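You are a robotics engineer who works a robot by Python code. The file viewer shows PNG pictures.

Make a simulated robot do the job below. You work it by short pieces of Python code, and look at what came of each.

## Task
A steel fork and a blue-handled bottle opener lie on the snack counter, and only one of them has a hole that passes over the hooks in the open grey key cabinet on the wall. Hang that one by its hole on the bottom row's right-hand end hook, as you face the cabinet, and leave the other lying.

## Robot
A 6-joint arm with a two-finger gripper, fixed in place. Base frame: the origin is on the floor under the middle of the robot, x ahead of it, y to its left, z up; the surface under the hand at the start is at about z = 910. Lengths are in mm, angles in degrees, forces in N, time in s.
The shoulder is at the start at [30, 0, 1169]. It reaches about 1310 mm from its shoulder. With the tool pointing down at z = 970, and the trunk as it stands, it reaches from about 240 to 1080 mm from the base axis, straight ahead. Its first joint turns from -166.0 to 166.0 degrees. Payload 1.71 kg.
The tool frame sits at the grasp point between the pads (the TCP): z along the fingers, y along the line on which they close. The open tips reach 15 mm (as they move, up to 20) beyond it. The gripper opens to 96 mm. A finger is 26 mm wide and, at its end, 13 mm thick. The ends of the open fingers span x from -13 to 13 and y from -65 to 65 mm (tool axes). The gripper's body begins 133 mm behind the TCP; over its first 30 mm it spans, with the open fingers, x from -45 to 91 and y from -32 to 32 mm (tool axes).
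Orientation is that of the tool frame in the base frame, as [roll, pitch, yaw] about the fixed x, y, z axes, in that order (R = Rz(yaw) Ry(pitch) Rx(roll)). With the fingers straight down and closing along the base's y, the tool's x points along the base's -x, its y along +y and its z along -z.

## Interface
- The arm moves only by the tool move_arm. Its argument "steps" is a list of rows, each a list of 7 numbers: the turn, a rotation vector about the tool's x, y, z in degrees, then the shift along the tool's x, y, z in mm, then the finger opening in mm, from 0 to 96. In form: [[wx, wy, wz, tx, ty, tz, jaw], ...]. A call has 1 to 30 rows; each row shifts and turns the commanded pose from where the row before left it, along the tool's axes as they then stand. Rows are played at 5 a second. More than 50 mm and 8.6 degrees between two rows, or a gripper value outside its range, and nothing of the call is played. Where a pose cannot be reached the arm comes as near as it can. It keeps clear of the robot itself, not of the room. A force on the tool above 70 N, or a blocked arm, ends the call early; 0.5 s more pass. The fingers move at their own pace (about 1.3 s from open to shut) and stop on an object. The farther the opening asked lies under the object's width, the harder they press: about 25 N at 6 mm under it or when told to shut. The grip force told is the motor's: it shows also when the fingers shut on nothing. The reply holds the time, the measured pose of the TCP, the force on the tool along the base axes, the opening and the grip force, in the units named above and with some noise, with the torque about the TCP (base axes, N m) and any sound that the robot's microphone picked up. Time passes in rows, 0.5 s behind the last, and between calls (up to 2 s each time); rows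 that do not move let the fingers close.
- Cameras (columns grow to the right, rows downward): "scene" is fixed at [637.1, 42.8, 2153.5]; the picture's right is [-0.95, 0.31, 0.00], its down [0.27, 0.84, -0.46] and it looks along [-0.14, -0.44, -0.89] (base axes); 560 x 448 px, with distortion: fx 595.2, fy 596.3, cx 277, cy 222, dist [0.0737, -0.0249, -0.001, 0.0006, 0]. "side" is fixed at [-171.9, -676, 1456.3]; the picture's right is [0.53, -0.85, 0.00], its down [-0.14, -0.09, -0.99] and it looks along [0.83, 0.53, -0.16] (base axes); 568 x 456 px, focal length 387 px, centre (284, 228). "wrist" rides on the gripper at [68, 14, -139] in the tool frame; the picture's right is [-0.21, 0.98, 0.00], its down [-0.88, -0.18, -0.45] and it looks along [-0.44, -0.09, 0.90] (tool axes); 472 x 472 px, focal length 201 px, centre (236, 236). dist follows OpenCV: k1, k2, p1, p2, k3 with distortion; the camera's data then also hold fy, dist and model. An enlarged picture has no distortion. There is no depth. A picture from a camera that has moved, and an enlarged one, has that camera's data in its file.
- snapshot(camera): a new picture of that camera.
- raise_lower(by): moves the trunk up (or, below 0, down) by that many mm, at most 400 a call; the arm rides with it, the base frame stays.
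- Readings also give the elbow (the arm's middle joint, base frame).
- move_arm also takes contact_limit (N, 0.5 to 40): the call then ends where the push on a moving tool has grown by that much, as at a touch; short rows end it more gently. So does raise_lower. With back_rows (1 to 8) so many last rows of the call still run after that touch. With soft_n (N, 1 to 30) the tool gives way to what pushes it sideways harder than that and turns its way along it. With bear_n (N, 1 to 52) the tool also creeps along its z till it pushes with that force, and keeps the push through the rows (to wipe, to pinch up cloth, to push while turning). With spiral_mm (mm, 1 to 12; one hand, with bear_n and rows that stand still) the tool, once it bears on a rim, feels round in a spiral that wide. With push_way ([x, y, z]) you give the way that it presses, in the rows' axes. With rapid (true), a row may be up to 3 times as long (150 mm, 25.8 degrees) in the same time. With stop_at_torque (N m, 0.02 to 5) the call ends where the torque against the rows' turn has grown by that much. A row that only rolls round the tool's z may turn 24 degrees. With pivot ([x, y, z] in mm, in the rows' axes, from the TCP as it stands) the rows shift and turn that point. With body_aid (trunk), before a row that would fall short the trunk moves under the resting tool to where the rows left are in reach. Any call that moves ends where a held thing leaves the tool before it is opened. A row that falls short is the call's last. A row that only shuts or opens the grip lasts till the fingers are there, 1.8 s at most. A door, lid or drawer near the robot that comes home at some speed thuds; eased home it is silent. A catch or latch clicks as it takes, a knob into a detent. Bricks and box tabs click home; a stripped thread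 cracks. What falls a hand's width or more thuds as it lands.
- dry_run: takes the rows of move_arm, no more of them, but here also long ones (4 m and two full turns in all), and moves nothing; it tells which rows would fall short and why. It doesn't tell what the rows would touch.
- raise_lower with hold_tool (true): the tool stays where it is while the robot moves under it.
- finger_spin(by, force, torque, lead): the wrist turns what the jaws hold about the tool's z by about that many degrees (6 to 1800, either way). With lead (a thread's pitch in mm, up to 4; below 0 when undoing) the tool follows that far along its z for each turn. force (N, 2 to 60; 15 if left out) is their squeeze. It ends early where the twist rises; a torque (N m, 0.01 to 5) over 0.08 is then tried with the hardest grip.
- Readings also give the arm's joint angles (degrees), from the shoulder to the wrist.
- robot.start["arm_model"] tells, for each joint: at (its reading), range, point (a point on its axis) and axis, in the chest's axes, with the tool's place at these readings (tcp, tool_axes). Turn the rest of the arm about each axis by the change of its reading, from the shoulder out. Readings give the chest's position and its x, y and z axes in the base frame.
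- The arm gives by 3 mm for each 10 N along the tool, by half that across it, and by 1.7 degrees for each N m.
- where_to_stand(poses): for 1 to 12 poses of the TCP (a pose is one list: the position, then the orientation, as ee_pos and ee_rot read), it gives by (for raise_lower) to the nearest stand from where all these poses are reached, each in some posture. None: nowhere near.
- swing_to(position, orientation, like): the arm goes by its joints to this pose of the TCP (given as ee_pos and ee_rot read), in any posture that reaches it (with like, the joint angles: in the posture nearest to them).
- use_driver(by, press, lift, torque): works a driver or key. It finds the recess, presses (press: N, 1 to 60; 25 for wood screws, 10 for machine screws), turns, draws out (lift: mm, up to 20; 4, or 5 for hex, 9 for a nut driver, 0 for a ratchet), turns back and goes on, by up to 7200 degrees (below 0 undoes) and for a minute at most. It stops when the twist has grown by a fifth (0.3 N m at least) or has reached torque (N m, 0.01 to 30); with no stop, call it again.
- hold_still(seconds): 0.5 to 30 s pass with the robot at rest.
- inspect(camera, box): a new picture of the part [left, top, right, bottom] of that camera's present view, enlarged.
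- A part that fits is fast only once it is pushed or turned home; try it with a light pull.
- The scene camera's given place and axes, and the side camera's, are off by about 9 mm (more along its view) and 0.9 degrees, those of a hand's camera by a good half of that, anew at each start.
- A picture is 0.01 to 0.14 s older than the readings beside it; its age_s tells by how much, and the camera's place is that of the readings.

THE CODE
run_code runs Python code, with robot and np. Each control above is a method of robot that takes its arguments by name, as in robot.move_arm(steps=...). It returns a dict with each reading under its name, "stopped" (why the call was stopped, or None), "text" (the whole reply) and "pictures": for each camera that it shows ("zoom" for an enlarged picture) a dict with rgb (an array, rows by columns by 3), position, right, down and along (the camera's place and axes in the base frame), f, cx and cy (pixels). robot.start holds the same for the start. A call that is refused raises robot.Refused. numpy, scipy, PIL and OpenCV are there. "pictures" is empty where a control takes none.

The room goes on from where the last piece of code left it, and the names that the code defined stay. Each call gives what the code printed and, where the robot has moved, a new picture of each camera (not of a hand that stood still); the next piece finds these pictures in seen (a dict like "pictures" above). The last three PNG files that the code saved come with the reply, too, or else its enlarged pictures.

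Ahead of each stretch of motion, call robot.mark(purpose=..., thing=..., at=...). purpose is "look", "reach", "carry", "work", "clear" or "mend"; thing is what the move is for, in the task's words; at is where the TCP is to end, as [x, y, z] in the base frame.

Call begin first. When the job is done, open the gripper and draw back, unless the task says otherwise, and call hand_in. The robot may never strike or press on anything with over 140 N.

Request:
begin()

```text
The code runs in /workdir/runs/start0.
t: 0.0
ee_pos: [398.4, -364.8, 1617.8]
ee_rot: [-179.9, -0.2, 180.0]
ft_force: [0.3, -0.4, 0.0]
ft_torque: [0.02, 0.01, -0.01]
grip_width: 96.1
gripper_force: 0.1
joint angles: [47.2, -1.5, 0.0, 63.2, 0.5, 89.4, -47.2]
elbow: [22.2, 11.0, 1668.7]
trunk travel left (down, up): [-336.0, 54.0]
chest position: [18.5, -0.6, 1168.1]
chest axes: [[0.9999, -0.0001, -0.0156], [0.0001, 1.0, 0.0], [0.0156, 0.0, 0.9999]]
at 0 s; pictures: scene, wrist, side
```

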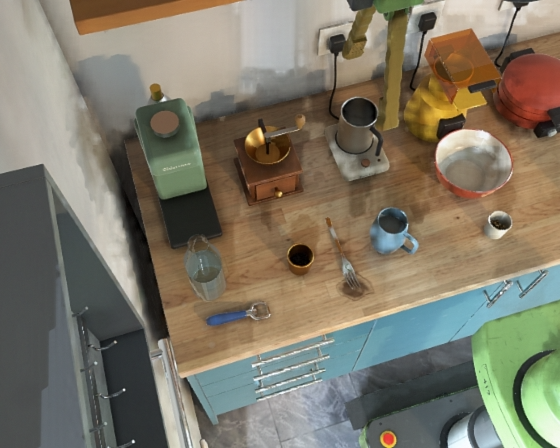

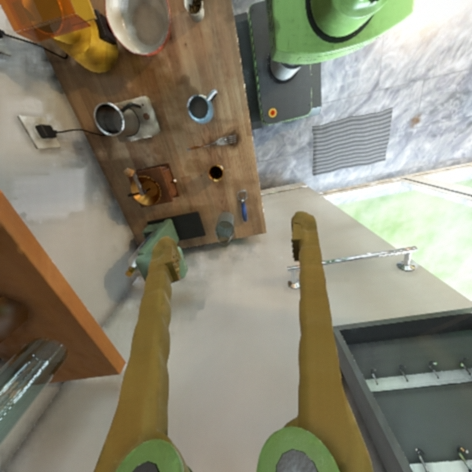

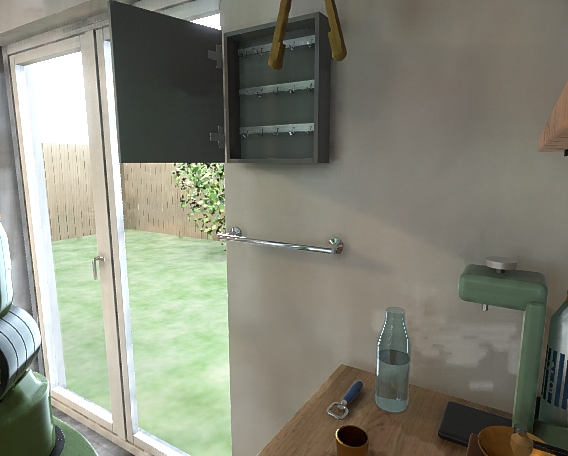

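```python
import json
from PIL import Image
print({k:(v if k!='pictures' else None) for k,v in robot.start.items()})
for k,v in robot.start['pictures'].items():
    print(k,{a:b for a,b in v.items() if a!='rgb'})
def save(p,name,scale=1):
    im=Image.fromarray(np.asarray(p['rgb']).astype(np.uint8))
    if scale!=1: im=im.resize((int(im.width*scale),int(im.height*scale)),Image.LANCZOS)
    im.save(name)
Z={}
def insp(cam,box,name):
    r=robot.inspect(camera=cam,box=box)
    p=r['pictures']['zoom']; Z[name]=p
    print(name,p['rgb'].shape,{a:b for a,b in p.items() if a!='rgb'})
    save(p,name+'.png')
    return p
insp('scene',[195,275,285,345],'s_op')
insp('scene',[300,210,390,300],'s_fork')
insp('side',[215,10,345,170],'d_cab')
```

```text
{'stopped': None, 'text': 't: 0.0\nee_pos: [398.4, -364.8, 1617.8]\nee_rot: [-179.9, -0.2, 180.0]\nft_force: [0.3, -0.4, 0.0]\nft_torque: [0.02, 0.01, -0.01]\ngrip_width: 96.1\ngripper_force: 0.1\njoint angles: [47.2, -1.5, 0.0, 63.2, 0.5, 89.4, -47.2]\nelbow: [22.2, 11.0, 1668.7]\ntrunk travel left (down, up): [-336.0, 54.0]\nchest position: [18.5, -0.6, 1168.1]\nchest axes: [[0.9999, -0.0001, -0.0156], [0.0001, 1.0, 0.0], [0.0156, 0.0, 0.9999]]', 't': 0.0, 'ee_pos': [398.4, -364.8, 1617.8], 'ee_rot': [-179.9, -0.2, 180.0], 'ft_force': [0.3, -0.4, 0.0], 'ft_torque': [0.02, 0.01, -0.01], 'grip_width': 96.1, 'gripper_force': 0.1, 'joint angles': [47.2, -1.5, 0.0, 63.2, 0.5, 89.4, -47.2], 'elbow': [22.2, 11.0, 1668.7], 'trunk travel left (down, up)': [-336.0, 54.0], 'chest position': [18.5, -0.6, 1168.1], 'chest axes': [[0.9999, -0.0001, -0.0156], [0.0001, 1.0, 0.0], [0.0156, 0.0, 0.9999]], 'pictures': None, 'arm_model': {'at': [47.19, -1.51, 0.0, 63.16, 0.54, 89.36, -47.18], 'range': [[-164.0, 164.0], [-52.0, 84.0], [0.0, 0.0], [28.0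, 167.0], [-164.0, 164.0], [-115.0, 115.0], [-172.0, 172.0]], 'point': [[14.6, 0.0, -177.4], [11.8, 0.0, 0.6], [6.8, 2.9, 150.3], [-4.9, 9.7, 499.4], [271.3, -291.9, 711.8], [339.2, -365.3, 712.9], [341.2, -365.4, 647.9]], 'axis': [[0.0156, 0.0, -0.9999], [0.0, 0.0, 0.0], [0.0, 0.0, 0.0], [0.0, 0.0, 0.0], [0.6796, -0.7336, 0.0106], [0.7333, 0.6796, 0.0209], [0.0301, -0.0017, -0.9996]], 'slides': [False, False, False, False, False, False, False], 'tcp': [346.8, -365.7, 461.0], 'tool_axes': [[-0.9996, 0.0002, -0.0301], [0.0002, 1.0, -0.0017], [0.0301, -0.0017, -0.9996]]}}
scene {'position': array([ 637.1,   42.8, 2153.5]), 'right': array([-0.9512,  0.3085,  0.    ]), 'down': array([ 0.2736,  0.8436, -0.4621]), 'along': array([-0.1425, -0.4395, -0.8868]), 'f': 595.2, 'cx': 277.0, 'cy': 222.0, 'fy': 596.3, 'dist': array([ 0.0737, -0.0249, -0.001 ,  0.0006,  0.    ]), 'model': 'radial', 'age_s': 0.025}
wrist {'position': array([ 328.6, -351.6, 1756.2]), 'right': array([ 0.2075,  0.9783, -0.0027]), 'down': array([ 0.8768, -0.1847,  0.444 ]), 'along': array([ 0.4338, -0.0945, -0.896 ]), 'f': 201.2, 'cx': 236.0, 'cy': 236.0, 'age_s': 0.024}
side {'position': array([-171.9, -676. , 1456.3]), 'right': array([ 0.5326, -0.8463,  0.    ]), 'down': array([-0.1387, -0.0873, -0.9865]), 'along': array([ 0.8349,  0.5254, -0.1639]), 'f': 386.7, 'cx': 284.0, 'cy': 228.0, 'age_s': 0.028}
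s_op (445, 560, 3) {'position': array([ 637.1,   42.8, 2153.5]), 'right': array([-0.9512,  0.3085,  0.    ]), 'down': array([ 0.2736,  0.8436, -0.4621]), 'along': array([-0.1425, -0.4395, -0.8868]), 'f': 3708.5, 'cx': 510.3, 'cy': -323.6, 'age_s': 0.025}
s_fork (445, 560, 3) {'position': array([ 637.1,   42.8, 2153.5]), 'right': array([-0.9512,  0.3085,  0.    ]), 'down': array([ 0.2736,  0.8436, -0.4621]), 'along': array([-0.1425, -0.4395, -0.8868]), 'f': 2952.6, 'cx': -56.4, 'cy': 59.4, 'age_s': 0.025}
d_cab (456, 568, 3) {'position': array([-171.9, -676. , 1456.3]), 'right': array([ 0.5326, -0.8463,  0.    ]), 'down': array([-0.1387, -0.0873, -0.9865]), 'along': array([ 0.8349,  0.5254, -0.1639]), 'f': 1102.1, 'cx': 295.4, 'cy': 621.3, 'age_s': 0.028}
at 0 s; pictures: s_op.png, s_fork.png, d_cab.png
```

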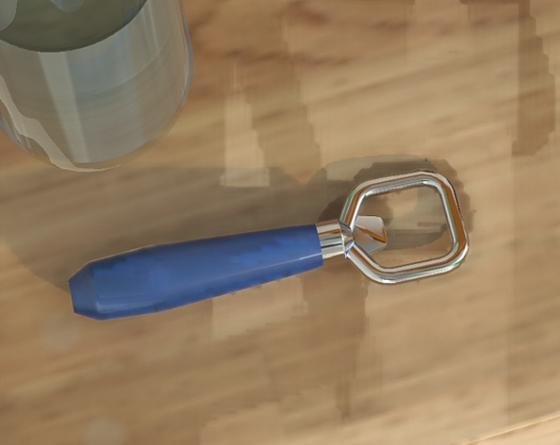

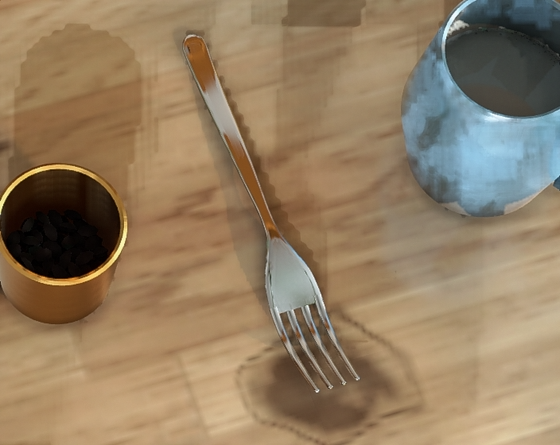

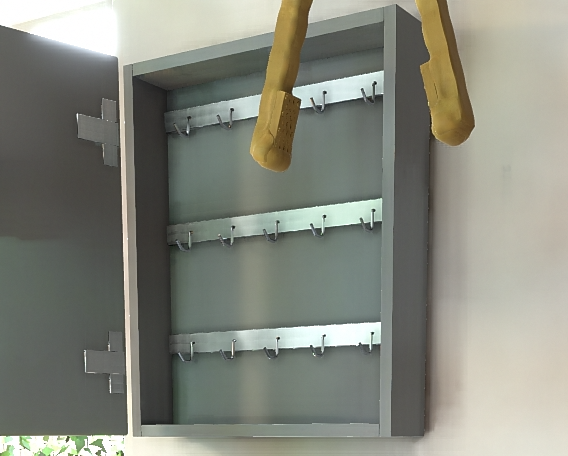

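```python
insp('scene',[315,210,345,234],'s_fork2')
insp('side',[270,112,326,157],'d_hook')
insp('wrist',[330,310,472,452],'w_cab')
```

```text
s_fork2 (445, 560, 3) {'position': array([ 637.1,   42.8, 2153.5]), 'right': array([-0.9512,  0.3085,  0.    ]), 'down': array([ 0.2736,  0.8436, -0.4621]), 'along': array([-0.1425, -0.4395, -0.8868]), 'f': 9414.4, 'cx': -557.6, 'cy': 222.6, 'age_s': 0.025}
d_hook (456, 568, 3) {'position': array([-171.9, -676. , 1456.3]), 'right': array([ 0.5326, -0.8463,  0.    ]), 'down': array([-0.1387, -0.0873, -0.9865]), 'along': array([ 0.8349,  0.5254, -0.1639]), 'f': 3918.6, 'cx': 142.1, 'cy': 1175.5, 'age_s': 0.028}
w_cab (472, 472, 3) {'position': array([ 328.6, -351.6, 1756.2]), 'right': array([ 0.2075,  0.9783, -0.0027]), 'down': array([ 0.8768, -0.1847,  0.444 ]), 'along': array([ 0.4338, -0.0945, -0.896 ]), 'f': 668.7, 'cx': -312.5, 'cy': -246.0, 'age_s': 0.024}
at 0 s; pictures: s_fork2.png, d_hook.png, w_cab.png
```

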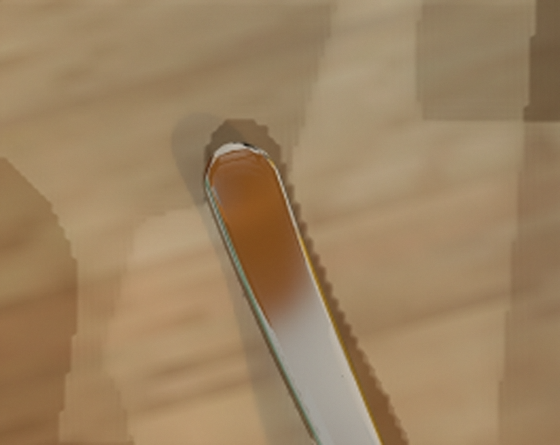

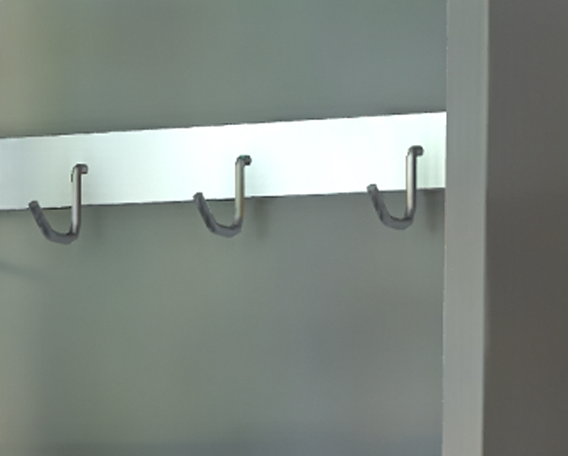

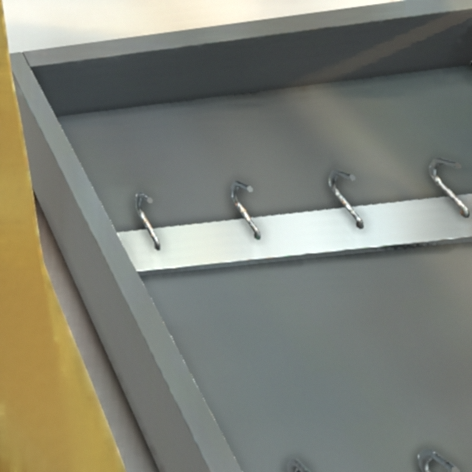

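```python
insp('scene',[50,290,190,448],'s_cab')
insp('side',[315,370,385,426],'d_op')
insp('wrist',[205,180,275,250],'w_op')
```

```text
s_cab (445, 560, 3) {'position': array([ 637.1,   42.8, 2153.5]), 'right': array([-0.9512,  0.3085,  0.    ]), 'down': array([ 0.2736,  0.8436, -0.4621]), 'along': array([-0.1425, -0.4395, -0.8868]), 'f': 1698.5, 'cx': 723.5, 'cy': -192.0, 'age_s': 0.025}
d_op (456, 568, 3) {'position': array([-171.9, -676. , 1456.3]), 'right': array([ 0.5326, -0.8463,  0.    ]), 'down': array([-0.1387, -0.0873, -0.9865]), 'along': array([ 0.8349,  0.5254, -0.1639]), 'f': 3137.8, 'cx': -251.5, 'cy': -1151.4, 'age_s': 0.028}
w_op (472, 472, 3) {'position': array([ 328.6, -351.6, 1756.2]), 'right': array([ 0.2075,  0.9783, -0.0027]), 'down': array([ 0.8768, -0.1847,  0.444 ]), 'along': array([ 0.4338, -0.0945, -0.896 ]), 'f': 1356.6, 'cx': 209.0, 'cy': 377.6, 'age_s': 0.024}
at 0 s; pictures: s_cab.png, d_op.png, w_op.png
```

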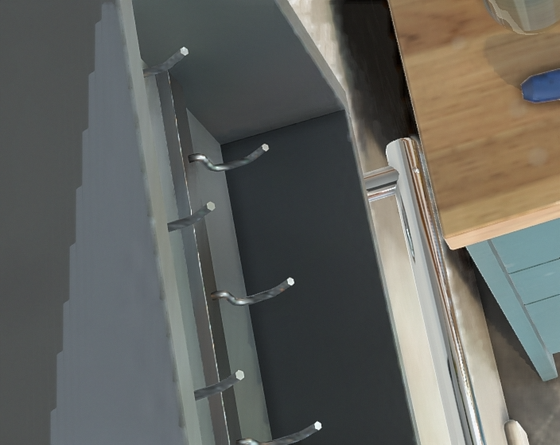

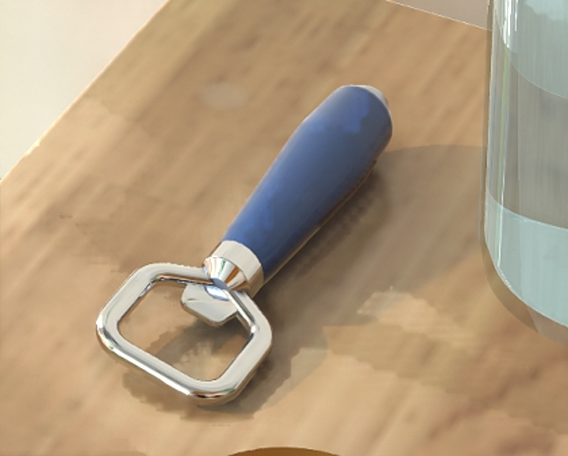

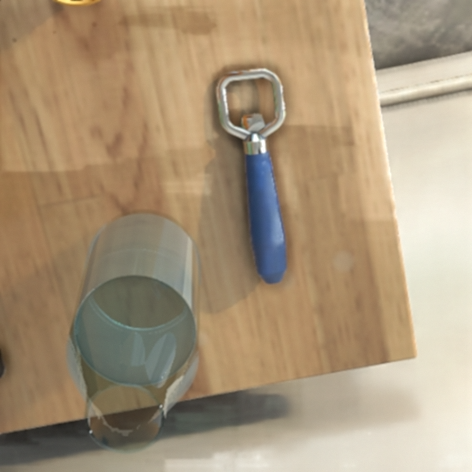

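```python
import cv2
from scipy.spatial.transform import Rotation as Rot
np.set_printoptions(precision=2,suppress=True,linewidth=150)
def ray(p,uv):
    u,v=uv
    if 'dist' in p and p.get('dist') is not None:
        K=np.array([[p['f'],0,p['cx']],[0,p.get('fy',p['f']),p['cy']],[0,0,1]])
        x,y=cv2.undistortPoints(np.array([[[u,v]]],float),K,np.array(p['dist']))[0,0]
    else:
        x=(u-p['cx'])/p['f']; y=(v-p['cy'])/p['f']
    d=np.array(p['along'])+x*np.array(p['right'])+y*np.array(p['down'])
    return np.array(p['position'],float),d/np.linalg.norm(d)
def tri(obs):
    A=np.zeros((3,3));b=np.zeros(3);rs=[]
    for p,uv in obs:
        if isinstance(p,str): p=Z[p]
        o,d=ray(p,uv);M=np.eye(3)-np.outer(d,d);A+=M;b+=M@o;rs.append((o,M))
    X=np.linalg.solve(A,b)
    return X,np.array([np.linalg.norm(M@(X-o)) for o,M in rs])
def onz(p,uv,z):
    if isinstance(p,str): p=Z[p]
    o,d=ray(p,uv);return o+d*(z-o[2])/d[2]
def proj(p,X):
    if isinstance(p,str): p=Z[p]
    d=np.array(X)-p['position']
    return np.stack([p['cx']+p['f']*(d@p['right'])/(d@p['along']),p['cy']+p['f']*(d@p['down'])/(d@p['along'])],-1)
print('ring end',tri([('s_op',(458,215)),('d_op',(150,368)),('w_op',(248,73))]))
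print('ferrule',tri([('s_op',(330,240)),('d_op',(238,266)),('w_op',(256,147))]))
print('handle end',tri([('s_op',(72,297)),('d_op',(368,100)),('w_op',(273,279))]))
for n,uv in [('s_op',(458,215)),('d_op',(150,368)),('w_op',(248,73)),('s_op',(72,297)),('d_op',(368,100)),('w_op',(273,279))]:
    print(n,onz(n,uv,918))
print('hook tip',tri([('s_cab',(265,147)),('d_hook',(372,187)),('w_cab',(151,200))]))
print('hook root',tri([('s_cab',(190,158)),('d_hook',(420,151)),('w_cab',(158,248))]))
print('hook2 tip',tri([('s_cab',(291,282)),('d_hook',(198,196)),('w_cab',(250,188))]))
print('hook2 root',tri([('s_cab',(213,295)),('d_hook',(247,160)),('w_cab',(258,237))]))
print('hook3 tip',tri([('s_cab',(318,426)),('d_hook',(33,204)),('w_cab',(353,177))]))
```

```text
ring end (array([ 524.69, -369.28,  926.41]), array([2.76, 5.77, 6.84]))
ferrule (array([ 570.16, -373.38,  931.59]), array([2.88, 4.8 , 6.66]))
handle end (array([ 658.22, -378.42,  937.65]), array([1.61, 6.17, 6.27]))
s_op [ 521.38 -373.39  918.  ]
d_op [ 529.42 -361.51  918.  ]
w_op [ 533.06 -372.56  918.  ]
s_op [ 657.23 -386.22  918.  ]
d_op [ 682.63 -363.55  918.  ]
w_op [ 671.56 -383.13  918.  ]
hook tip (array([ 741.74, -179.68, 1541.46]), array([1.31, 7.34, 7.72]))
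hook root (array([ 766.35, -180.23, 1552.32]), array([1.41, 7.24, 7.76]))
hook2 tip (array([ 742.27, -128.2 , 1541.05]), array([1.15, 8.53, 8.59]))
hook2 root (array([ 766.75, -128.74, 1552.29]), array([1.22, 8.55, 8.33]))
hook3 tip (array([ 742.86,  -76.73, 1541.07]), array([1.13, 9.71, 9.05]))
at 0 s; pictures: none, as the robot has not moved
```

```python
insp('side',[270,118,346,179],'d_cab2')
insp('wrist',[325,315,405,395],'w_cab2')
insp('scene',[85,310,165,374],'s_cab2')
```

```text
d_cab2 (456, 568, 3) {'position': array([-171.9, -676. , 1456.3]), 'right': array([ 0.53, -0.85,  0.  ]), 'down': array([-0.14, -0.09, -0.99]), 'along': array([ 0.83,  0.53, -0.16]), 'f': 2890.1, 'cx': 104.6, 'cy': 822.2, 'age_s': 0.028}
w_cab2 (472, 472, 3) {'position': array([ 328.6, -351.6, 1756.2]), 'right': array([ 0.21,  0.98, -0.  ]), 'down': array([ 0.88, -0.18,  0.44]), 'along': array([ 0.43, -0.09, -0.9 ]), 'f': 1187.0, 'cx': -525.1, 'cy': -466.1, 'age_s': 0.024}
s_cab2 (445, 560, 3) {'position': array([ 637.1,   42.8, 2153.5]), 'right': array([-0.95,  0.31,  0.  ]), 'down': array([ 0.27,  0.84, -0.46]), 'along': array([-0.14, -0.44, -0.89]), 'f': 4171.0, 'cx': 1337.7, 'cy': -611.3, 'age_s': 0.025}
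at 0 s; pictures: d_cab2.png, w_cab2.png, s_cab2.png
```

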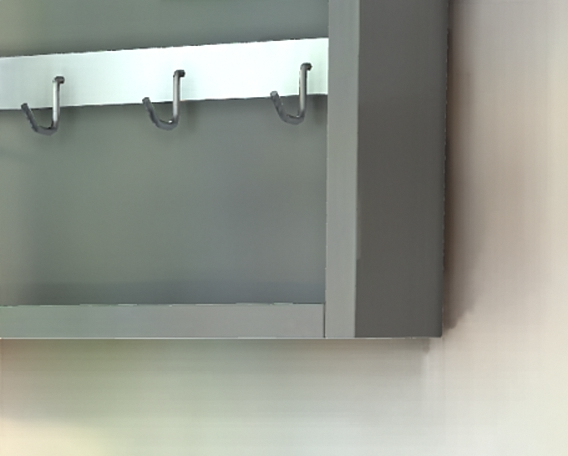

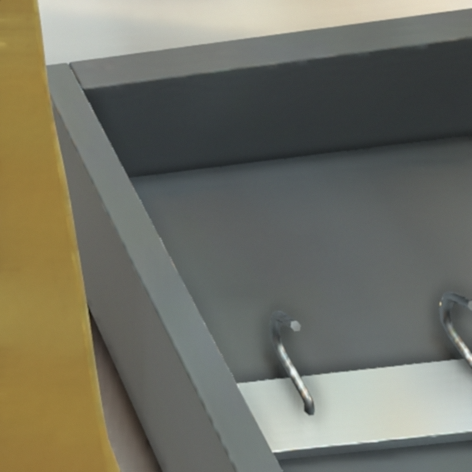

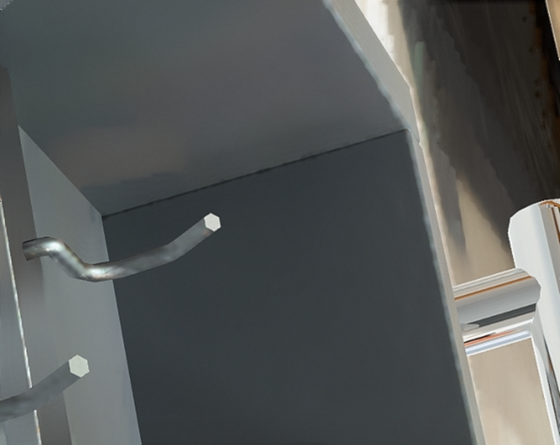

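```python
print('inner front bottom corner',tri([('s_cab2',(406,129)),('d_cab2',(325,304)),('w_cab2',(83,90))]))
print('inner back bottom corner',tri([('s_cab2',(103,216)),('w_cab2',(130,177))]))
print('tip',tri([('s_cab2',(212,222)),('d_cab2',(274,93)),('w_cab2',(295,326))]))
print('root',tri([('s_cab2',(25,251)),('d_cab2',(310,67)),('w_cab2',(310,411))]))
print('bowl',tri([('s_cab2',(125,268)),('d_cab2',(293,121)),('w_cab2',(278,320))]))
insp('scene',[150,225,290,385],'s_a')
insp('side',[300,295,440,456],'d_a')
insp('wrist',[190,155,290,255],'w_a')
```

```text
inner front bottom corner (array([ 720.45, -211.58, 1469.42]), array([1.12, 6.94, 7.7 ]))
inner back bottom corner (array([ 769.12, -206.01, 1475.74]), array([3.26, 3.26]))
tip (array([ 741.8 , -179.88, 1541.39]), array([1.49, 7.61, 8.24]))
root (array([ 766.84, -180.07, 1552.17]), array([1.46, 7.19, 7.79]))
bowl (array([ 756.5 , -179.19, 1532.58]), array([1.59, 7.33, 7.11]))
s_a (445, 560, 3) {'position': array([ 637.1,   42.8, 2153.5]), 'right': array([-0.95,  0.31,  0.  ]), 'down': array([ 0.27,  0.84, -0.46]), 'along': array([-0.14, -0.44, -0.89]), 'f': 1667.5, 'cx': 439.1, 'cy': -8.5, 'age_s': 0.025}
d_a (456, 568, 3) {'position': array([-171.9, -676. , 1456.3]), 'right': array([ 0.53, -0.85,  0.  ]), 'down': array([-0.14, -0.09, -0.99]), 'along': array([ 0.83,  0.53, -0.16]), 'f': 1095.3, 'cx': 40.4, 'cy': -189.8, 'age_s': 0.028}
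w_a (472, 472, 3) {'position': array([ 328.6, -351.6, 1756.2]), 'right': array([ 0.21,  0.98, -0.  ]), 'down': array([ 0.88, -0.18,  0.44]), 'along': array([ 0.43, -0.09, -0.9 ]), 'f': 949.6, 'cx': 217.1, 'cy': 382.3, 'age_s': 0.024}
at 0 s; pictures: s_a.png, d_a.png, w_a.png
```

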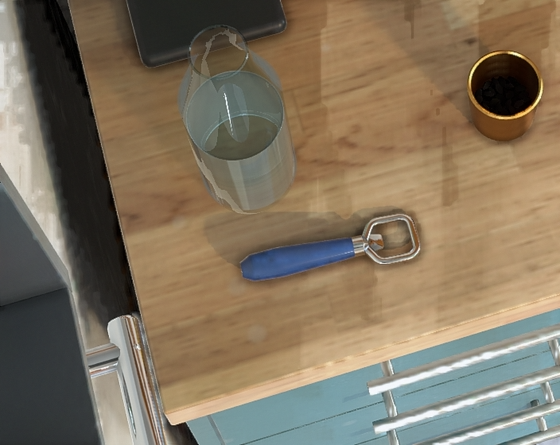

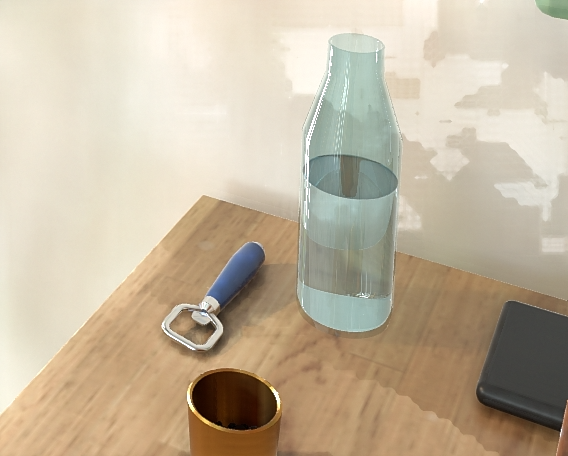

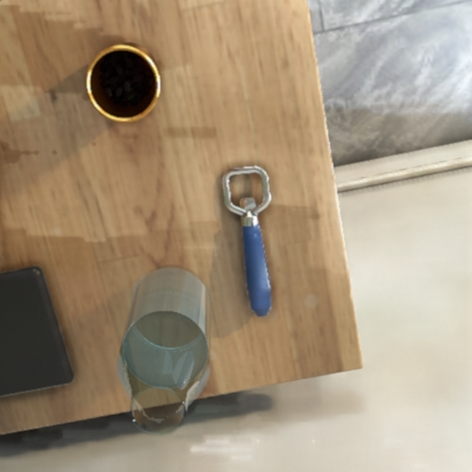

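```python
print('counter corner',tri([('s_a',(167,414)),('d_a',(204,195)),('w_a',(362,368))]))
print('cup rim',tri([('s_a',(505,82)),('d_a',(235,399)),('w_a',(123.5,83))]))
print('bottle top',tri([('s_a',(218,53)),('d_a',(357,43)),('w_a',(159,403))]))
print('water',tri([('s_a',(234,115)),('d_a',(353,177)),('w_a',(166,351))]))
S=robot.start['pictures']
insp('side',[255,0,360,84],'d_f')
insp('scene',[310,0,450,140],'s_f')
save(S['wrist'],'w0.png',2)
```

```text
counter corner (array([ 739.29, -294.65,  923.48]), array([1.87, 6.43, 6.94]))
cup rim (array([ 426.53, -449.76,  974.07]), array([3.17, 3.88, 5.81]))
bottle top (array([ 630.49, -458.7 , 1145.06]), array([0.44, 2.16, 2.51]))
water (array([ 633.83, -460.54, 1036.35]), array([3.08, 3.83, 5.99]))
d_f (456, 568, 3) {'position': array([-171.9, -676. , 1456.3]), 'right': array([ 0.53, -0.85,  0.  ]), 'down': array([-0.14, -0.09, -0.99]), 'along': array([ 0.83,  0.53, -0.16]), 'f': 2091.9, 'cx': 156.9, 'cy': 1233.4, 'age_s': 0.028}
s_f (445, 560, 3) {'position': array([ 637.1,   42.8, 2153.5]), 'right': array([-0.95,  0.31,  0.  ]), 'down': array([ 0.27,  0.84, -0.46]), 'along': array([-0.14, -0.44, -0.89]), 'f': 1921.3, 'cx': -49.7, 'cy': 707.5, 'age_s': 0.025}
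at 0 s; pictures: d_f.png, s_f.png, w0.png
```

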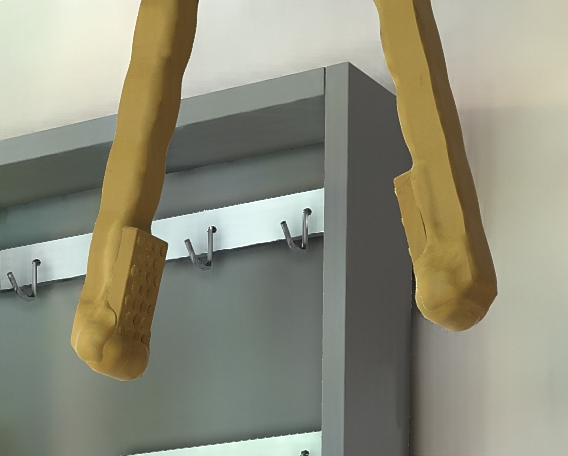

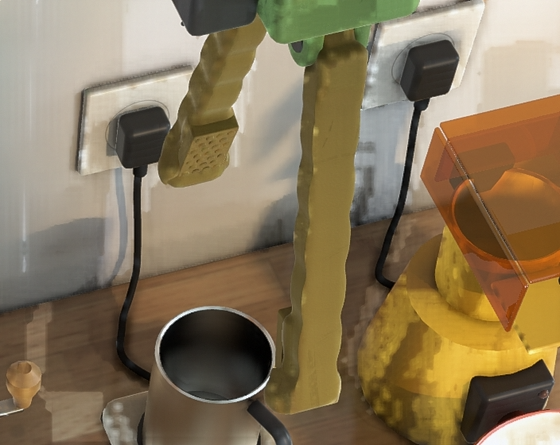

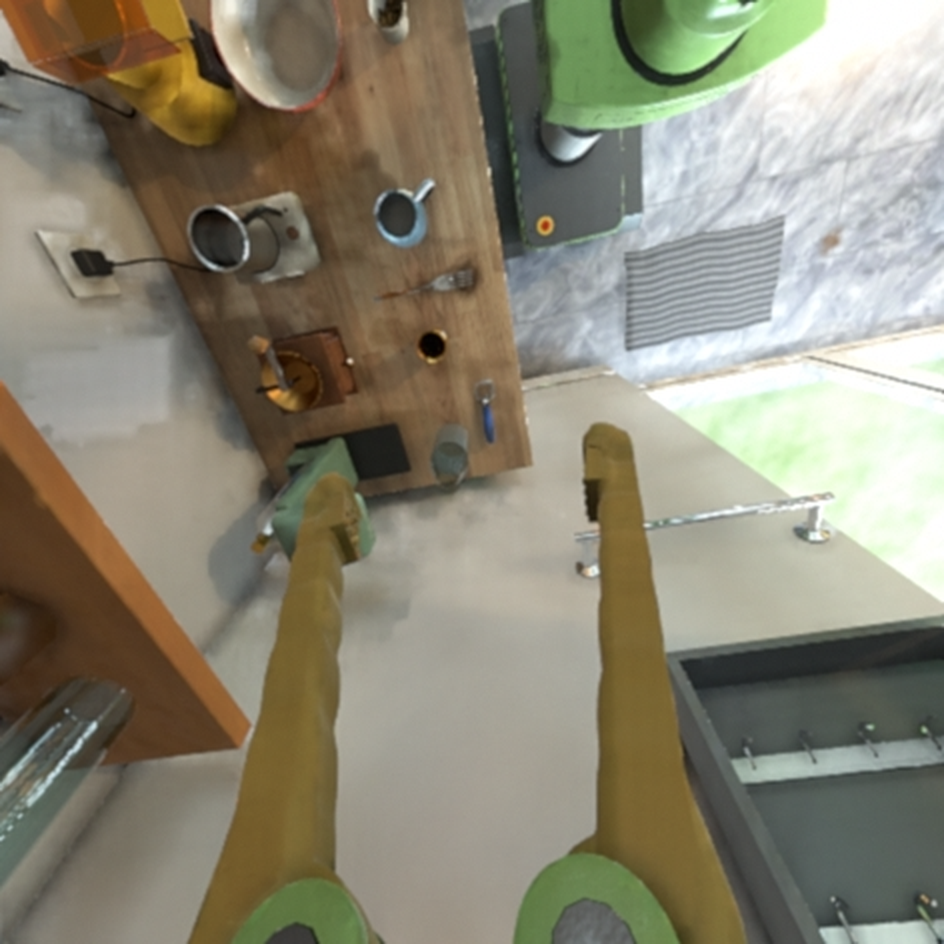

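```python
from scipy.optimize import least_squares
def Rm(rpy): return Rot.from_euler('xyz',rpy,degrees=True).as_matrix()
POSE={}  # picture name -> (tcp, R) for wrist pictures
P0=(np.array(robot.start['ee_pos']),Rm(robot.start['ee_rot']))
for n in Z:
    if n[0]=='w': POSE[n]=P0
Z['w0']=S['wrist'];POSE['w0']=P0;Z['d0']=S['side']
def corr(n,c):
    p=Z[n];k={'s':0,'d':1,'w':2}[n[0]]
    e=c[6*k:6*k+6]
    A=np.stack([p['right'],p['down'],p['along']],1)
    A2=A@Rot.from_rotvec(e[3:],degrees=True).as_matrix()
    q=dict(p);q['position']=np.array(p['position'])+A@e[:3];q['right'],q['down'],q['along']=A2.T
    return q
OBS={
'ringend':[('s_op',(458,215)),('d_op',(150,368)),('w_op',(248,73))],
'ferrule':[('s_op',(330,240)),('d_op',(238,266)),('w_op',(256,147))],
'tip':[('s_cab2',(212,222)),('d_cab2',(274,93)),('w_cab2',(295,326))],
'root':[('s_cab2',(25,251)),('d_cab2',(310,67)),('w_cab2',(310,411))],
'tip2':[('s_cab',(291,282)),('d_hook',(198,196)),('w_cab',(250,188))],
'root2':[('s_cab',(213,295)),('d_hook',(247,160)),('w_cab',(258,237))],
'tip3':[('s_cab',(318,426)),('d_hook',(33,204)),('w_cab',(353,177))],
'cabcorner':[('s_cab2',(406,129)),('d_cab2',(325,304)),('w_cab2',(83,90))],
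'cabback':[('s_cab2',(103,216)),('w_cab2',(130,177))],
'counter':[('s_a',(167,414)),('d_a',(204,195)),('w_a',(362,368))],
'cup':[('s_a',(505,82)),('d_a',(235,399)),('w_a',(123.5,83))],
'btop':[('s_a',(218,53)),('d_a',(357,43)),('w_a',(159,403))],
'water':[('s_a',(234,115)),('d_a',(353,177)),('w_a',(166,351))],
}
# finger pad corners (tool sign x, sign y)
FO=[('d_f',(138,229),1,1,P0),('d_f',(168,243),-1,1,P0),('d_f',(393,180),1,-1,P0),('s_f',(191,138),-1,-1,P0),('s_f',(238,126),1,-1,P0)]
SIG={'btop':3,'ferrule':2,'ringend':1.5,'water':2}
def ba(extra=None,verbose=True):
    names=list(OBS)
    X0=np.concatenate([np.zeros(18),[12,42,-20]]+[tri(OBS[k])[0] for k in names])
    def res(x,det=False):
        c=x[:18];fp=x[18:21];Pn={k:x[21+3*i:24+3*i] for i,k in enumerate(names)}
        r=[c/np.array([5,5,9,.55,.55,.55]*2+[3,3,5,.32,.32,.32])]
        cams={}
        D={}
        for k in names:
            for n,uv in OBS[k]:
                if n not in cams: cams[n]=corr(n,c)
                q=cams[n];e=proj(q,Pn[k])-uv
                f0={'s':595,'d':387,'w':201}[n[0]]
                s=max(1.0,0.2*q['f']/f0)*SIG.get(k,1)
                r.append(e/s);D[(k,n)]=e
        for n,uv,sx,sy,(t,R) in FO:
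            q=corr(n,c);e=proj(q,t+R@(fp*[sx,sy,1]))-uv;r.append(e/4);D[('f',n,sx,sy)]=e
        r.append([(Pn['counter'][2]-910)/4,(Pn['tip'][2]-Pn['tip3'][2])/.3,(Pn['cabcorner'][2]-Pn['cabback'][2])/.3])
        if extra: r.append(extra(Pn,c))
        if det: return Pn,D
        return np.concatenate(r)
    s=least_squares(res,X0,loss='soft_l1',f_scale=2)
    Pn,D=res(s.x,True)
    cov=np.linalg.inv(s.jac.T@s.jac);sd=np.sqrt(np.diag(cov))
    if verbose:
        print('cost',s.cost);print(s.x[:18].reshape(3,6),s.x[18:21])
        for i,k in enumerate(names): print(k,Pn[k],sd[21+3*i:24+3*i],[np.round(D[(k,n)],1).tolist() for n,_ in OBS[k]])
        print({k:np.round(v,1).tolist() for k,v in D.items() if k[0]=='f'})
    return s.x[:18],Pn
C,PT=ba()
for n in ['d_f','s_f','w0']:
    print(n,[proj(corr(n,C),P0[0]+P0[1]@np.array(v)) for v in [(0,57,15),(0,-57,15)]])
for n,uv in [('s_op',(72,297)),('d_op',(368,100)),('w_op',(273,279))]: print(onz(corr(n,C),uv,920))
```

```text
cost 96.5572561280031
[[-3.84  1.13 -9.48 -0.12 -0.11 -0.41]
 [-0.62  1.21  9.28 -0.29  0.6   0.22]
 [ 2.06 -4.23 -2.14  0.03  0.04 -0.24]] [  8.7   40.89 -22.45]
ringend [ 527.79 -369.06  918.73] [3.85 3.01 3.81] [[0.8, 0.7], [2.0, -0.4], [0.7, -0.6]]
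ferrule [ 573.95 -373.25  922.91] [3.99 3.07 3.85] [[-1.4, -1.2], [-2.1, 0.5], [0.3, -0.4]]
tip [ 751.65 -177.87 1533.85] [3.28 2.52 3.28] [[-0.6, -0.7], [0.4, 0.4], [1.2, -1.0]]
root [ 777.34 -177.91 1544.88] [3.41 2.57 3.35] [[-0.5, -0.3], [-1.1, -0.6], [-0.1, -0.6]]
tip2 [ 751.79 -125.54 1533.65] [3.39 2.75 3.3 ] [[-0.0, -0.2], [0.2, 0.8], [0.3, 0.1]]
root2 [ 777.04 -126.02 1545.03] [3.51 2.8  3.37] [[0.3, 0.4], [0.6, -0.7], [-0.4, 0.2]]
tip3 [ 752.1   -73.47 1533.84] [3.5  3.01 3.3 ] [[0.3, 0.1], [1.0, 0.2], [0.1, 0.1]]
cabcorner [ 729.31 -210.08 1461.19] [3.2  2.4  3.07] [[-0.8, -0.8], [-0.0, -0.3], [1.2, -1.2]]
cabback [ 781.63 -209.95 1461.25] [3.53 2.52 3.09] [[1.6, 1.9], [-48.0, 5.2]]
counter [ 746.15 -293.57  911.44] [4.69 3.35 3.75] [[-0.6, -0.6], [-0.7, 0.3], [0.3, -0.2]]
cup [ 428.61 -450.12  968.43] [3.43 2.85 3.65] [[0.6, 0.4], [0.3, -0.1], [-0.2, 0.3]]
btop [ 636.56 -460.05 1135.53] [3.8  2.93 3.78] [[2.1, -0.5], [-1.3, 2.0], [-0.3, 4.9]]
water [ 639.19 -461.6  1026.44] [3.9  3.02 3.69] [[-0.9, -0.1], [-0.9, -0.1], [-0.8, -0.5]]
{('f', 'd_f', 1, 1): [-0.9, -0.3], ('f', 'd_f', -1, 1): [-0.1, 0.9], ('f', 'd_f', 1, -1): [-2.0, -0.2], ('f', 's_f', -1, -1): [0.3, -1.0], ('f', 's_f', 1, -1): [-1.7, 0.1]}
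d_f [array([107.74, 376.33]), array([455.53, 323.92])]
s_f [array([300.3 , 404.14]), array([186.79, 172.25])]
w0 [array([303.41, 223.22]), array([172.04, 247.59])]
[ 664.65 -380.73  920.  ]
[ 675.06 -373.55  920.  ]
[ 665.89 -379.5   920.  ]
at 0 s; pictures: none, as the robot has not moved
```

```python
OBS['cabback']=[('s_cab2',(103,216))]
_tri=tri
def tri(obs):
    if len(obs)==1:
        p=Z[obs[0][0]] if isinstance(obs[0][0],str) else obs[0][0]
        o,d=ray(p,obs[0][1]);return o+700*d,np.zeros(1)
    return _tri(obs)
C,PT=ba(verbose=False)
for k in PT: print(k,PT[k])
CMD=[np.array(robot.start['ee_pos'],float),Rm(robot.start['ee_rot'])]
def rows_from(poses,start=None):
    t,R=start or CMD
    rows=[]
    for t2,R2,j in poses:
        w=Rot.from_matrix(R.T@R2).as_rotvec(degrees=True);d=R.T@(t2-t)
        rows.append([float(x) for x in (*w,*d,j)]);t,R=t2,R2
    return rows
def ease(n):
    s=np.arange(1,n+1)/n
    return (1-np.cos(np.pi*s))/2
def line(t2,R2,j0,j1,n,start=None,smooth=True):
    t,R=start or CMD
    w=Rot.from_matrix(R.T@R2).as_rotvec()
    return [(t+(t2-t)*s,R@Rot.from_rotvec(w*s).as_matrix(),j0+(j1-j0)*min(1,1.5*s)) for s in (ease(n) if smooth else np.arange(1,n+1)/n)]
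def rpy(R): return Rot.from_matrix(R).as_euler('xyz',degrees=True)
Rz=lambda a:Rot.from_euler('z',a,degrees=True).as_matrix()
Ry=lambda a:Rot.from_euler('y',a,degrees=True).as_matrix()
Rdown=np.diag([-1.,1,-1])
Rg=Rz(-4.6)@Rdown
hov=np.array([630,-375,1010.])
path=line(hov,Rg,96,42,22)
print(robot.dry_run(steps=rows_from(path))['text'])
def Rhang(th): 
    th=np.radians(th);return np.array([[np.sin(th),0,np.cos(th)],[0,-1,0],[np.cos(th),0,-np.sin(th)]]).T
print(robot.where_to_stand(poses=[[633,-377,925,*rpy(Rg)],[700,-178,1455,*rpy(Rhang(40))],[650,-178,1490,*rpy(Rhang(40))]])['text'])
for sgn in (1,-1):
    tot=184.6 if sgn>0 else -175.4
    p2=[(np.array([633,-377,925.]),Rg,20),(np.array([620,-350,1100.]),Rg,20)]
    for s in np.linspace(0,1,13)[1:]:
        p2.append((np.array([620,-350,1100.])*(1-s)+s*np.array([650,-178,1490.]),Rz(-4.6+tot*s)@Rdown@Ry(50*s),20))
    p2.append((np.array([700,-178,1455.]),Rhang(40),20))
    print(sgn,np.abs(p2[-2][1]-Rhang(40)).max(),robot.dry_run(steps=rows_from(p2)))
```

```text
ringend [ 530.01 -368.24  918.31]
ferrule [ 576.19 -372.49  922.52]
tip [ 752.84 -177.73 1533.91]
root [ 778.56 -177.8  1544.97]
tip2 [ 753.07 -125.31 1533.68]
root2 [ 778.35 -125.82 1545.07]
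tip3 [ 753.46  -73.16 1533.87]
cabcorner [ 730.58 -209.86 1461.26]
cabback [ 783.28 -210.36 1461.26]
counter [ 748.61 -292.86  911.08]
cup [ 430.66 -449.26  968.05]
btop [ 638.27 -459.4  1135.63]
water [ 641.15 -460.94 1026.33]
every row is in reach
by: 0.0
1 1.2246467991473532e-16 {'stopped': None, 'text': 'would fall short: row 13, 14, 15 (row 13: joint 6 at its end (1 is at the shoulder); short by 13.0 mm and 6.0 degrees; another posture of the arm reaches the last pose; with body_aid the robot looks for a place from which the rows are in reach)', 'would fall short': 'row 13, 14, 15 (row 13: joint 6 at its end (1 is at the shoulder); short by 13.0 mm and 6.0 degrees; another posture of the arm reaches the last pose; with body_aid the robot looks for a place from which the rows are in reach)', 'pictures': {}}
-1 1.2246467991473532e-16 {'stopped': None, 'text': 'every row is in reach', 'every row is in reach': '', 'pictures': {}}
at 0 s; pictures: scene, wrist, side
```

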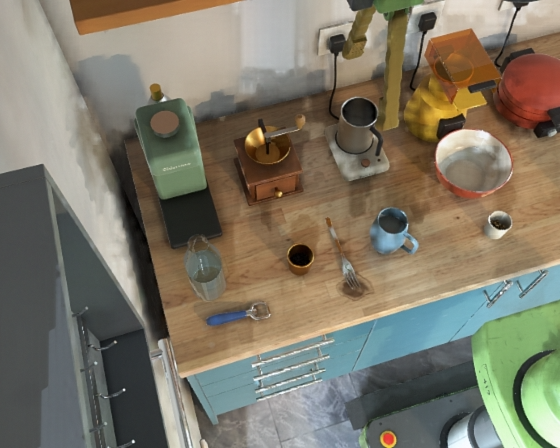

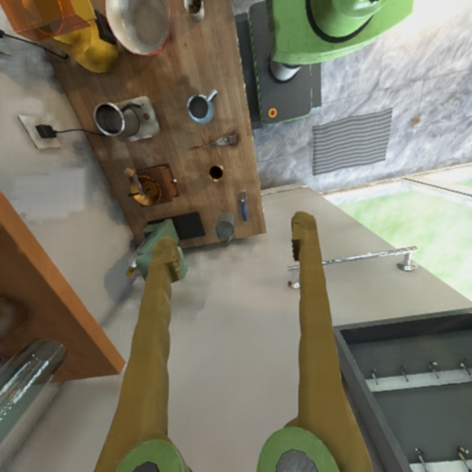

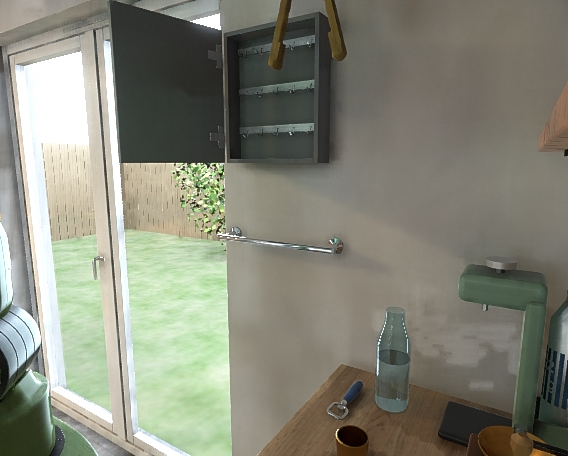

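```python
LAST=None
def go(path,**kw):
    global LAST
    r=robot.move_arm(steps=rows_from(path),**kw);LAST=r
    print(r['text'])
    if r['stopped'] is None:
        CMD[0],CMD[1]=path[-1][0].copy(),path[-1][1].copy()
    else:
        CMD[0],CMD[1]=np.array(r['ee_pos'],float),Rm(r['ee_rot'])
    print('cmd',CMD[0],rpy(CMD[1]),'stopped',r['stopped'])
    return r
def winsp(box,name):
    r=robot.inspect(camera='wrist',box=box);p=r['pictures']['zoom'];Z[name]=p;save(p,name+'.png')
    POSE[name]=(np.array(LAST['ee_pos']),Rm(LAST['ee_rot']))
    print(name,{a:b for a,b in p.items() if a!='rgb'})
robot.mark(purpose='reach',thing='blue-handled bottle opener',at=[635,-377,930])
hov=np.array([635,-375,1005.])
r=go(line(hov,Rg,96,42,22))
```

```text
t: 5.7
ee_pos: [632.7, -376.3, 1005.9]
ee_rot: [-179.7, 0.3, 175.5]
ft_force: [-0.5, 0.4, 0.1]
ft_torque: [-0.02, -0.03, 0.01]
grip_width: 41.7
gripper_force: 0.1
joint angles: [32.7, 32.1, 0.0, 134.7, 0.4, 89.0, -28.3]
elbow: [255.2, -142.0, 1593.8]
joints allow a turn about the tool's z of: [200.0, -140.0]
trunk travel left (down, up): [-336.0, 54.0]
chest position: [18.8, -0.7, 1168.2]
chest axes: [[0.9999, -0.0001, -0.0158], [0.0001, 1.0, 0.0001], [0.0158, -0.0001, 0.9999]]
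cmd [ 635. -375. 1005.] [-180.     0.   175.4] stopped None
at 6 s; pictures: scene, wrist, side
```

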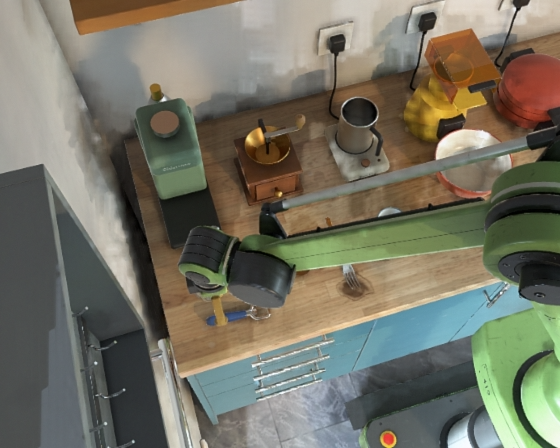

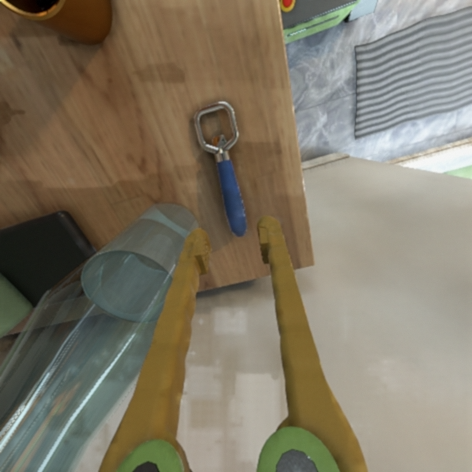

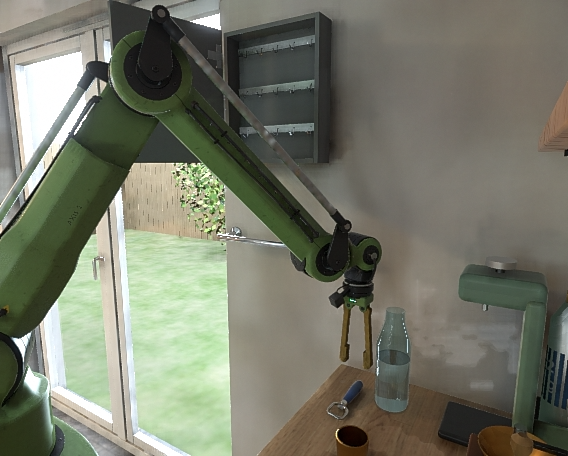

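```python
winsp([140,90,330,280],'w1')
winsp([180,95,255,170],'w1r')
insp('side',[300,270,440,430],'d1')
```

```text
w1 {'position': array([ 565.9, -356. , 1143.9]), 'right': array([ 0.28,  0.96, -0.  ]), 'down': array([ 0.86, -0.25,  0.45]), 'along': array([ 0.43, -0.13, -0.89]), 'f': 499.8, 'cx': 238.5, 'cy': 362.7, 'age_s': 0.037}
w1r {'position': array([ 565.9, -356. , 1143.9]), 'right': array([ 0.28,  0.96, -0.  ]), 'down': array([ 0.86, -0.25,  0.45]), 'along': array([ 0.43, -0.13, -0.89]), 'f': 1266.1, 'cx': 352.4, 'cy': 887.4, 'age_s': 0.037}
d1 (456, 568, 3) {'position': array([-171.9, -676. , 1456.3]), 'right': array([ 0.53, -0.85,  0.  ]), 'down': array([-0.14, -0.09, -0.99]), 'along': array([ 0.83,  0.53, -0.16]), 'f': 1102.1, 'cx': 38.9, 'cy': -119.7, 'age_s': 0.041}
at 6 s; pictures: w1.png, w1r.png, d1.png
```

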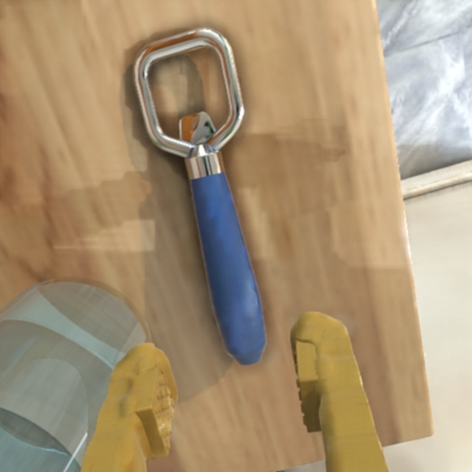

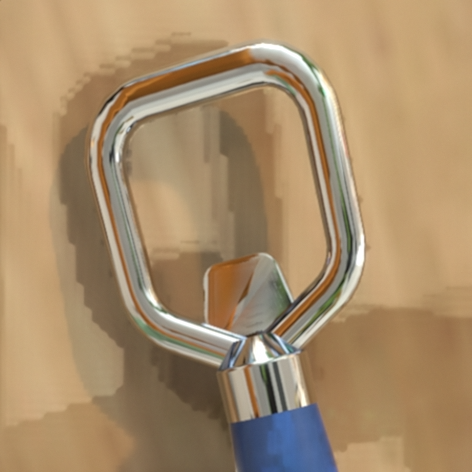

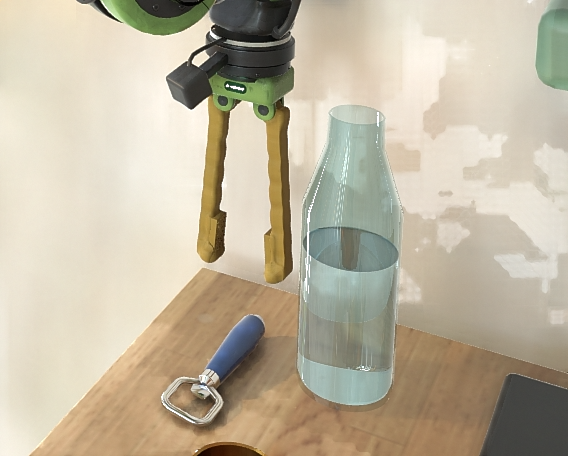

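```python
P1=POSE['w1']
OBS['ringend'].append(('w1r',(188,80)))
OBS['ferrule'].append(('w1r',(268,388)))
OBS['counter'].append(('w1',(432,434)))
OBS['tooth']=[('s_op',(385,232)),('d_op',(199,314)),('w_op',(252,114)),('w1r',(237,259))]
OBS['hend']=[('s_op',(71,298)),('w_op',(273,281)),('w1',(249,358))];SIG['hend']=3
C,PT=ba()
insp('side',[330,335,385,379],'d1f')
insp('side',[310,205,430,330],'d1w')
q=corr('w1',C)
for uv in [(182,30),(183,42),(190,180),(226,173),(227,349),(267,338),(249,358),(134,80),(244,105)]: print(uv,onz(q,uv,920))
for n in ['d1f','w1']:
    print(n,[proj(corr(n,C),P1[0]+P1[1]@np.array(v)) for v in [(0,28,19),(0,-28,19),(0,0,0),(0,0,85)]])
```

```text
cost 18.674652223947444
[[ -3.01   0.38 -17.81  -0.19  -0.27  -0.35]
 [ -0.49   2.08   4.89  -0.19   0.6    0.16]
 [  3.14  -3.27  -4.86  -0.09   0.05  -0.19]] [  8.74  41.19 -24.96]
ringend [ 531.73 -369.81  915.27] [2.13 1.91 3.  ] [[-1.6, -1.0], [6.6, 0.5], [-1.6, 0.7], [2.2, -1.6]]
ferrule [ 577.49 -372.02  919.82] [2.15 1.88 3.11] [[-0.0, 1.5], [-5.5, -0.2], [1.0, -0.8], [-2.3, 1.1]]
tip [ 754.84 -176.24 1536.38] [2.42 2.12 2.83] [[-0.2, -0.3], [0.5, 0.4], [0.6, -0.5]]
root [ 780.71 -176.28 1547.54] [2.5  2.18 2.83] [[-0.1, 0.1], [-1.0, -0.6], [-0.6, 0.0]]
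tip2 [ 754.98 -123.48 1536.16] [2.55 2.25 2.85] [[0.1, -0.1], [0.2, 0.8], [0.2, 0.2]]
root2 [ 780.41 -123.97 1547.67] [2.62 2.31 2.86] [[0.5, 0.5], [0.7, -0.6], [-0.5, 0.4]]
tip3 [ 755.29  -71.01 1536.35] [2.67 2.38 2.84] [[0.3, 0.1], [1.1, 0.2], [0.2, 0.3]]
cabcorner [ 732.55 -208.66 1463.11] [2.25 1.97 2.8 ] [[-0.6, -0.4], [-0.0, -0.4], [0.5, -1.0]]
cabback [ 785.58 -209.11 1463.11] [2.41 2.07 2.82] [[0.0, -0.0]]
counter [ 751.06 -292.24  909.1 ] [2.45 1.9  2.98] [[-0.2, -0.2], [-1.1, -0.1], [0.5, -0.3], [-0.6, 0.3]]
cup [ 431.04 -450.37  965.36] [2.1  1.91 3.01] [[0.6, 0.7], [0.1, -0.1], [-0.8, 0.5]]
btop [ 640.15 -460.4  1134.55] [2.68 2.16 3.6 ] [[2.2, -0.2], [-1.5, 1.9], [-0.8, 5.1]]
water [ 643.11 -461.99 1024.48] [2.36 2.   3.27] [[-0.7, 0.1], [-1.1, -0.1], [-1.2, -0.4]]
tooth [ 557.59 -370.73  916.3 ] [2.12 1.86 2.98] [[0.6, -0.2], [0.1, 0.2], [0.9, 0.2], [-0.1, 0.2]]
hend [ 669.29 -378.44  922.24] [2.54 2.14 4.79] [[0.4, 0.6], [0.7, -0.6], [-0.8, 0.7]]
{('f', 'd_f', 1, 1): [-1.0, -0.4], ('f', 'd_f', -1, 1): [-0.3, 0.9], ('f', 'd_f', 1, -1): [-2.2, -0.3], ('f', 's_f', -1, -1): [0.3, -0.9], ('f', 's_f', 1, -1): [-1.9, 0.1]}
d1f (456, 568, 3) {'position': array([-171.9, -676. , 1456.3]), 'right': array([ 0.53, -0.85,  0.  ]), 'down': array([-0.14, -0.09, -0.99]), 'along': array([ 0.83,  0.53, -0.16]), 'f': 3993.6, 'cx': -475.1, 'cy': -1104.2, 'age_s': 0.041}
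d1w (456, 568, 3) {'position': array([-171.9, -676. , 1456.3]), 'right': array([ 0.53, -0.85,  0.  ]), 'down': array([-0.14, -0.09, -0.99]), 'along': array([ 0.83,  0.53, -0.16]), 'f': 1410.7, 'cx': -29.7, 'cy': 83.9, 'age_s': 0.041}
(182, 30) [ 529.08 -365.27  920.  ]
(183, 42) [ 532.84 -366.16  920.  ]
(190, 180) [ 581.12 -379.63  920.  ]
(226, 173) [ 582.71 -363.98  920.  ]
(227, 349) [ 662.19 -387.46  920.  ]
(267, 338) [ 661.92 -366.69  920.  ]
(249, 358) [ 670.08 -378.23  920.  ]
(134, 80) [ 539.48 -388.94  920.  ]
(244, 105) [ 560.06 -349.55  920.  ]
d1f [array([151.32, 272.15]), array([377.89, 345.93]), array([264.49, 230.37]), array([256.  , 575.11])]
w1 [array([306.95, 334.37]), array([151.95, 363.52]), array([227.31, 374.11]), array([230.81, 290.47])]
at 6 s; pictures: d1f.png, d1w.png
```

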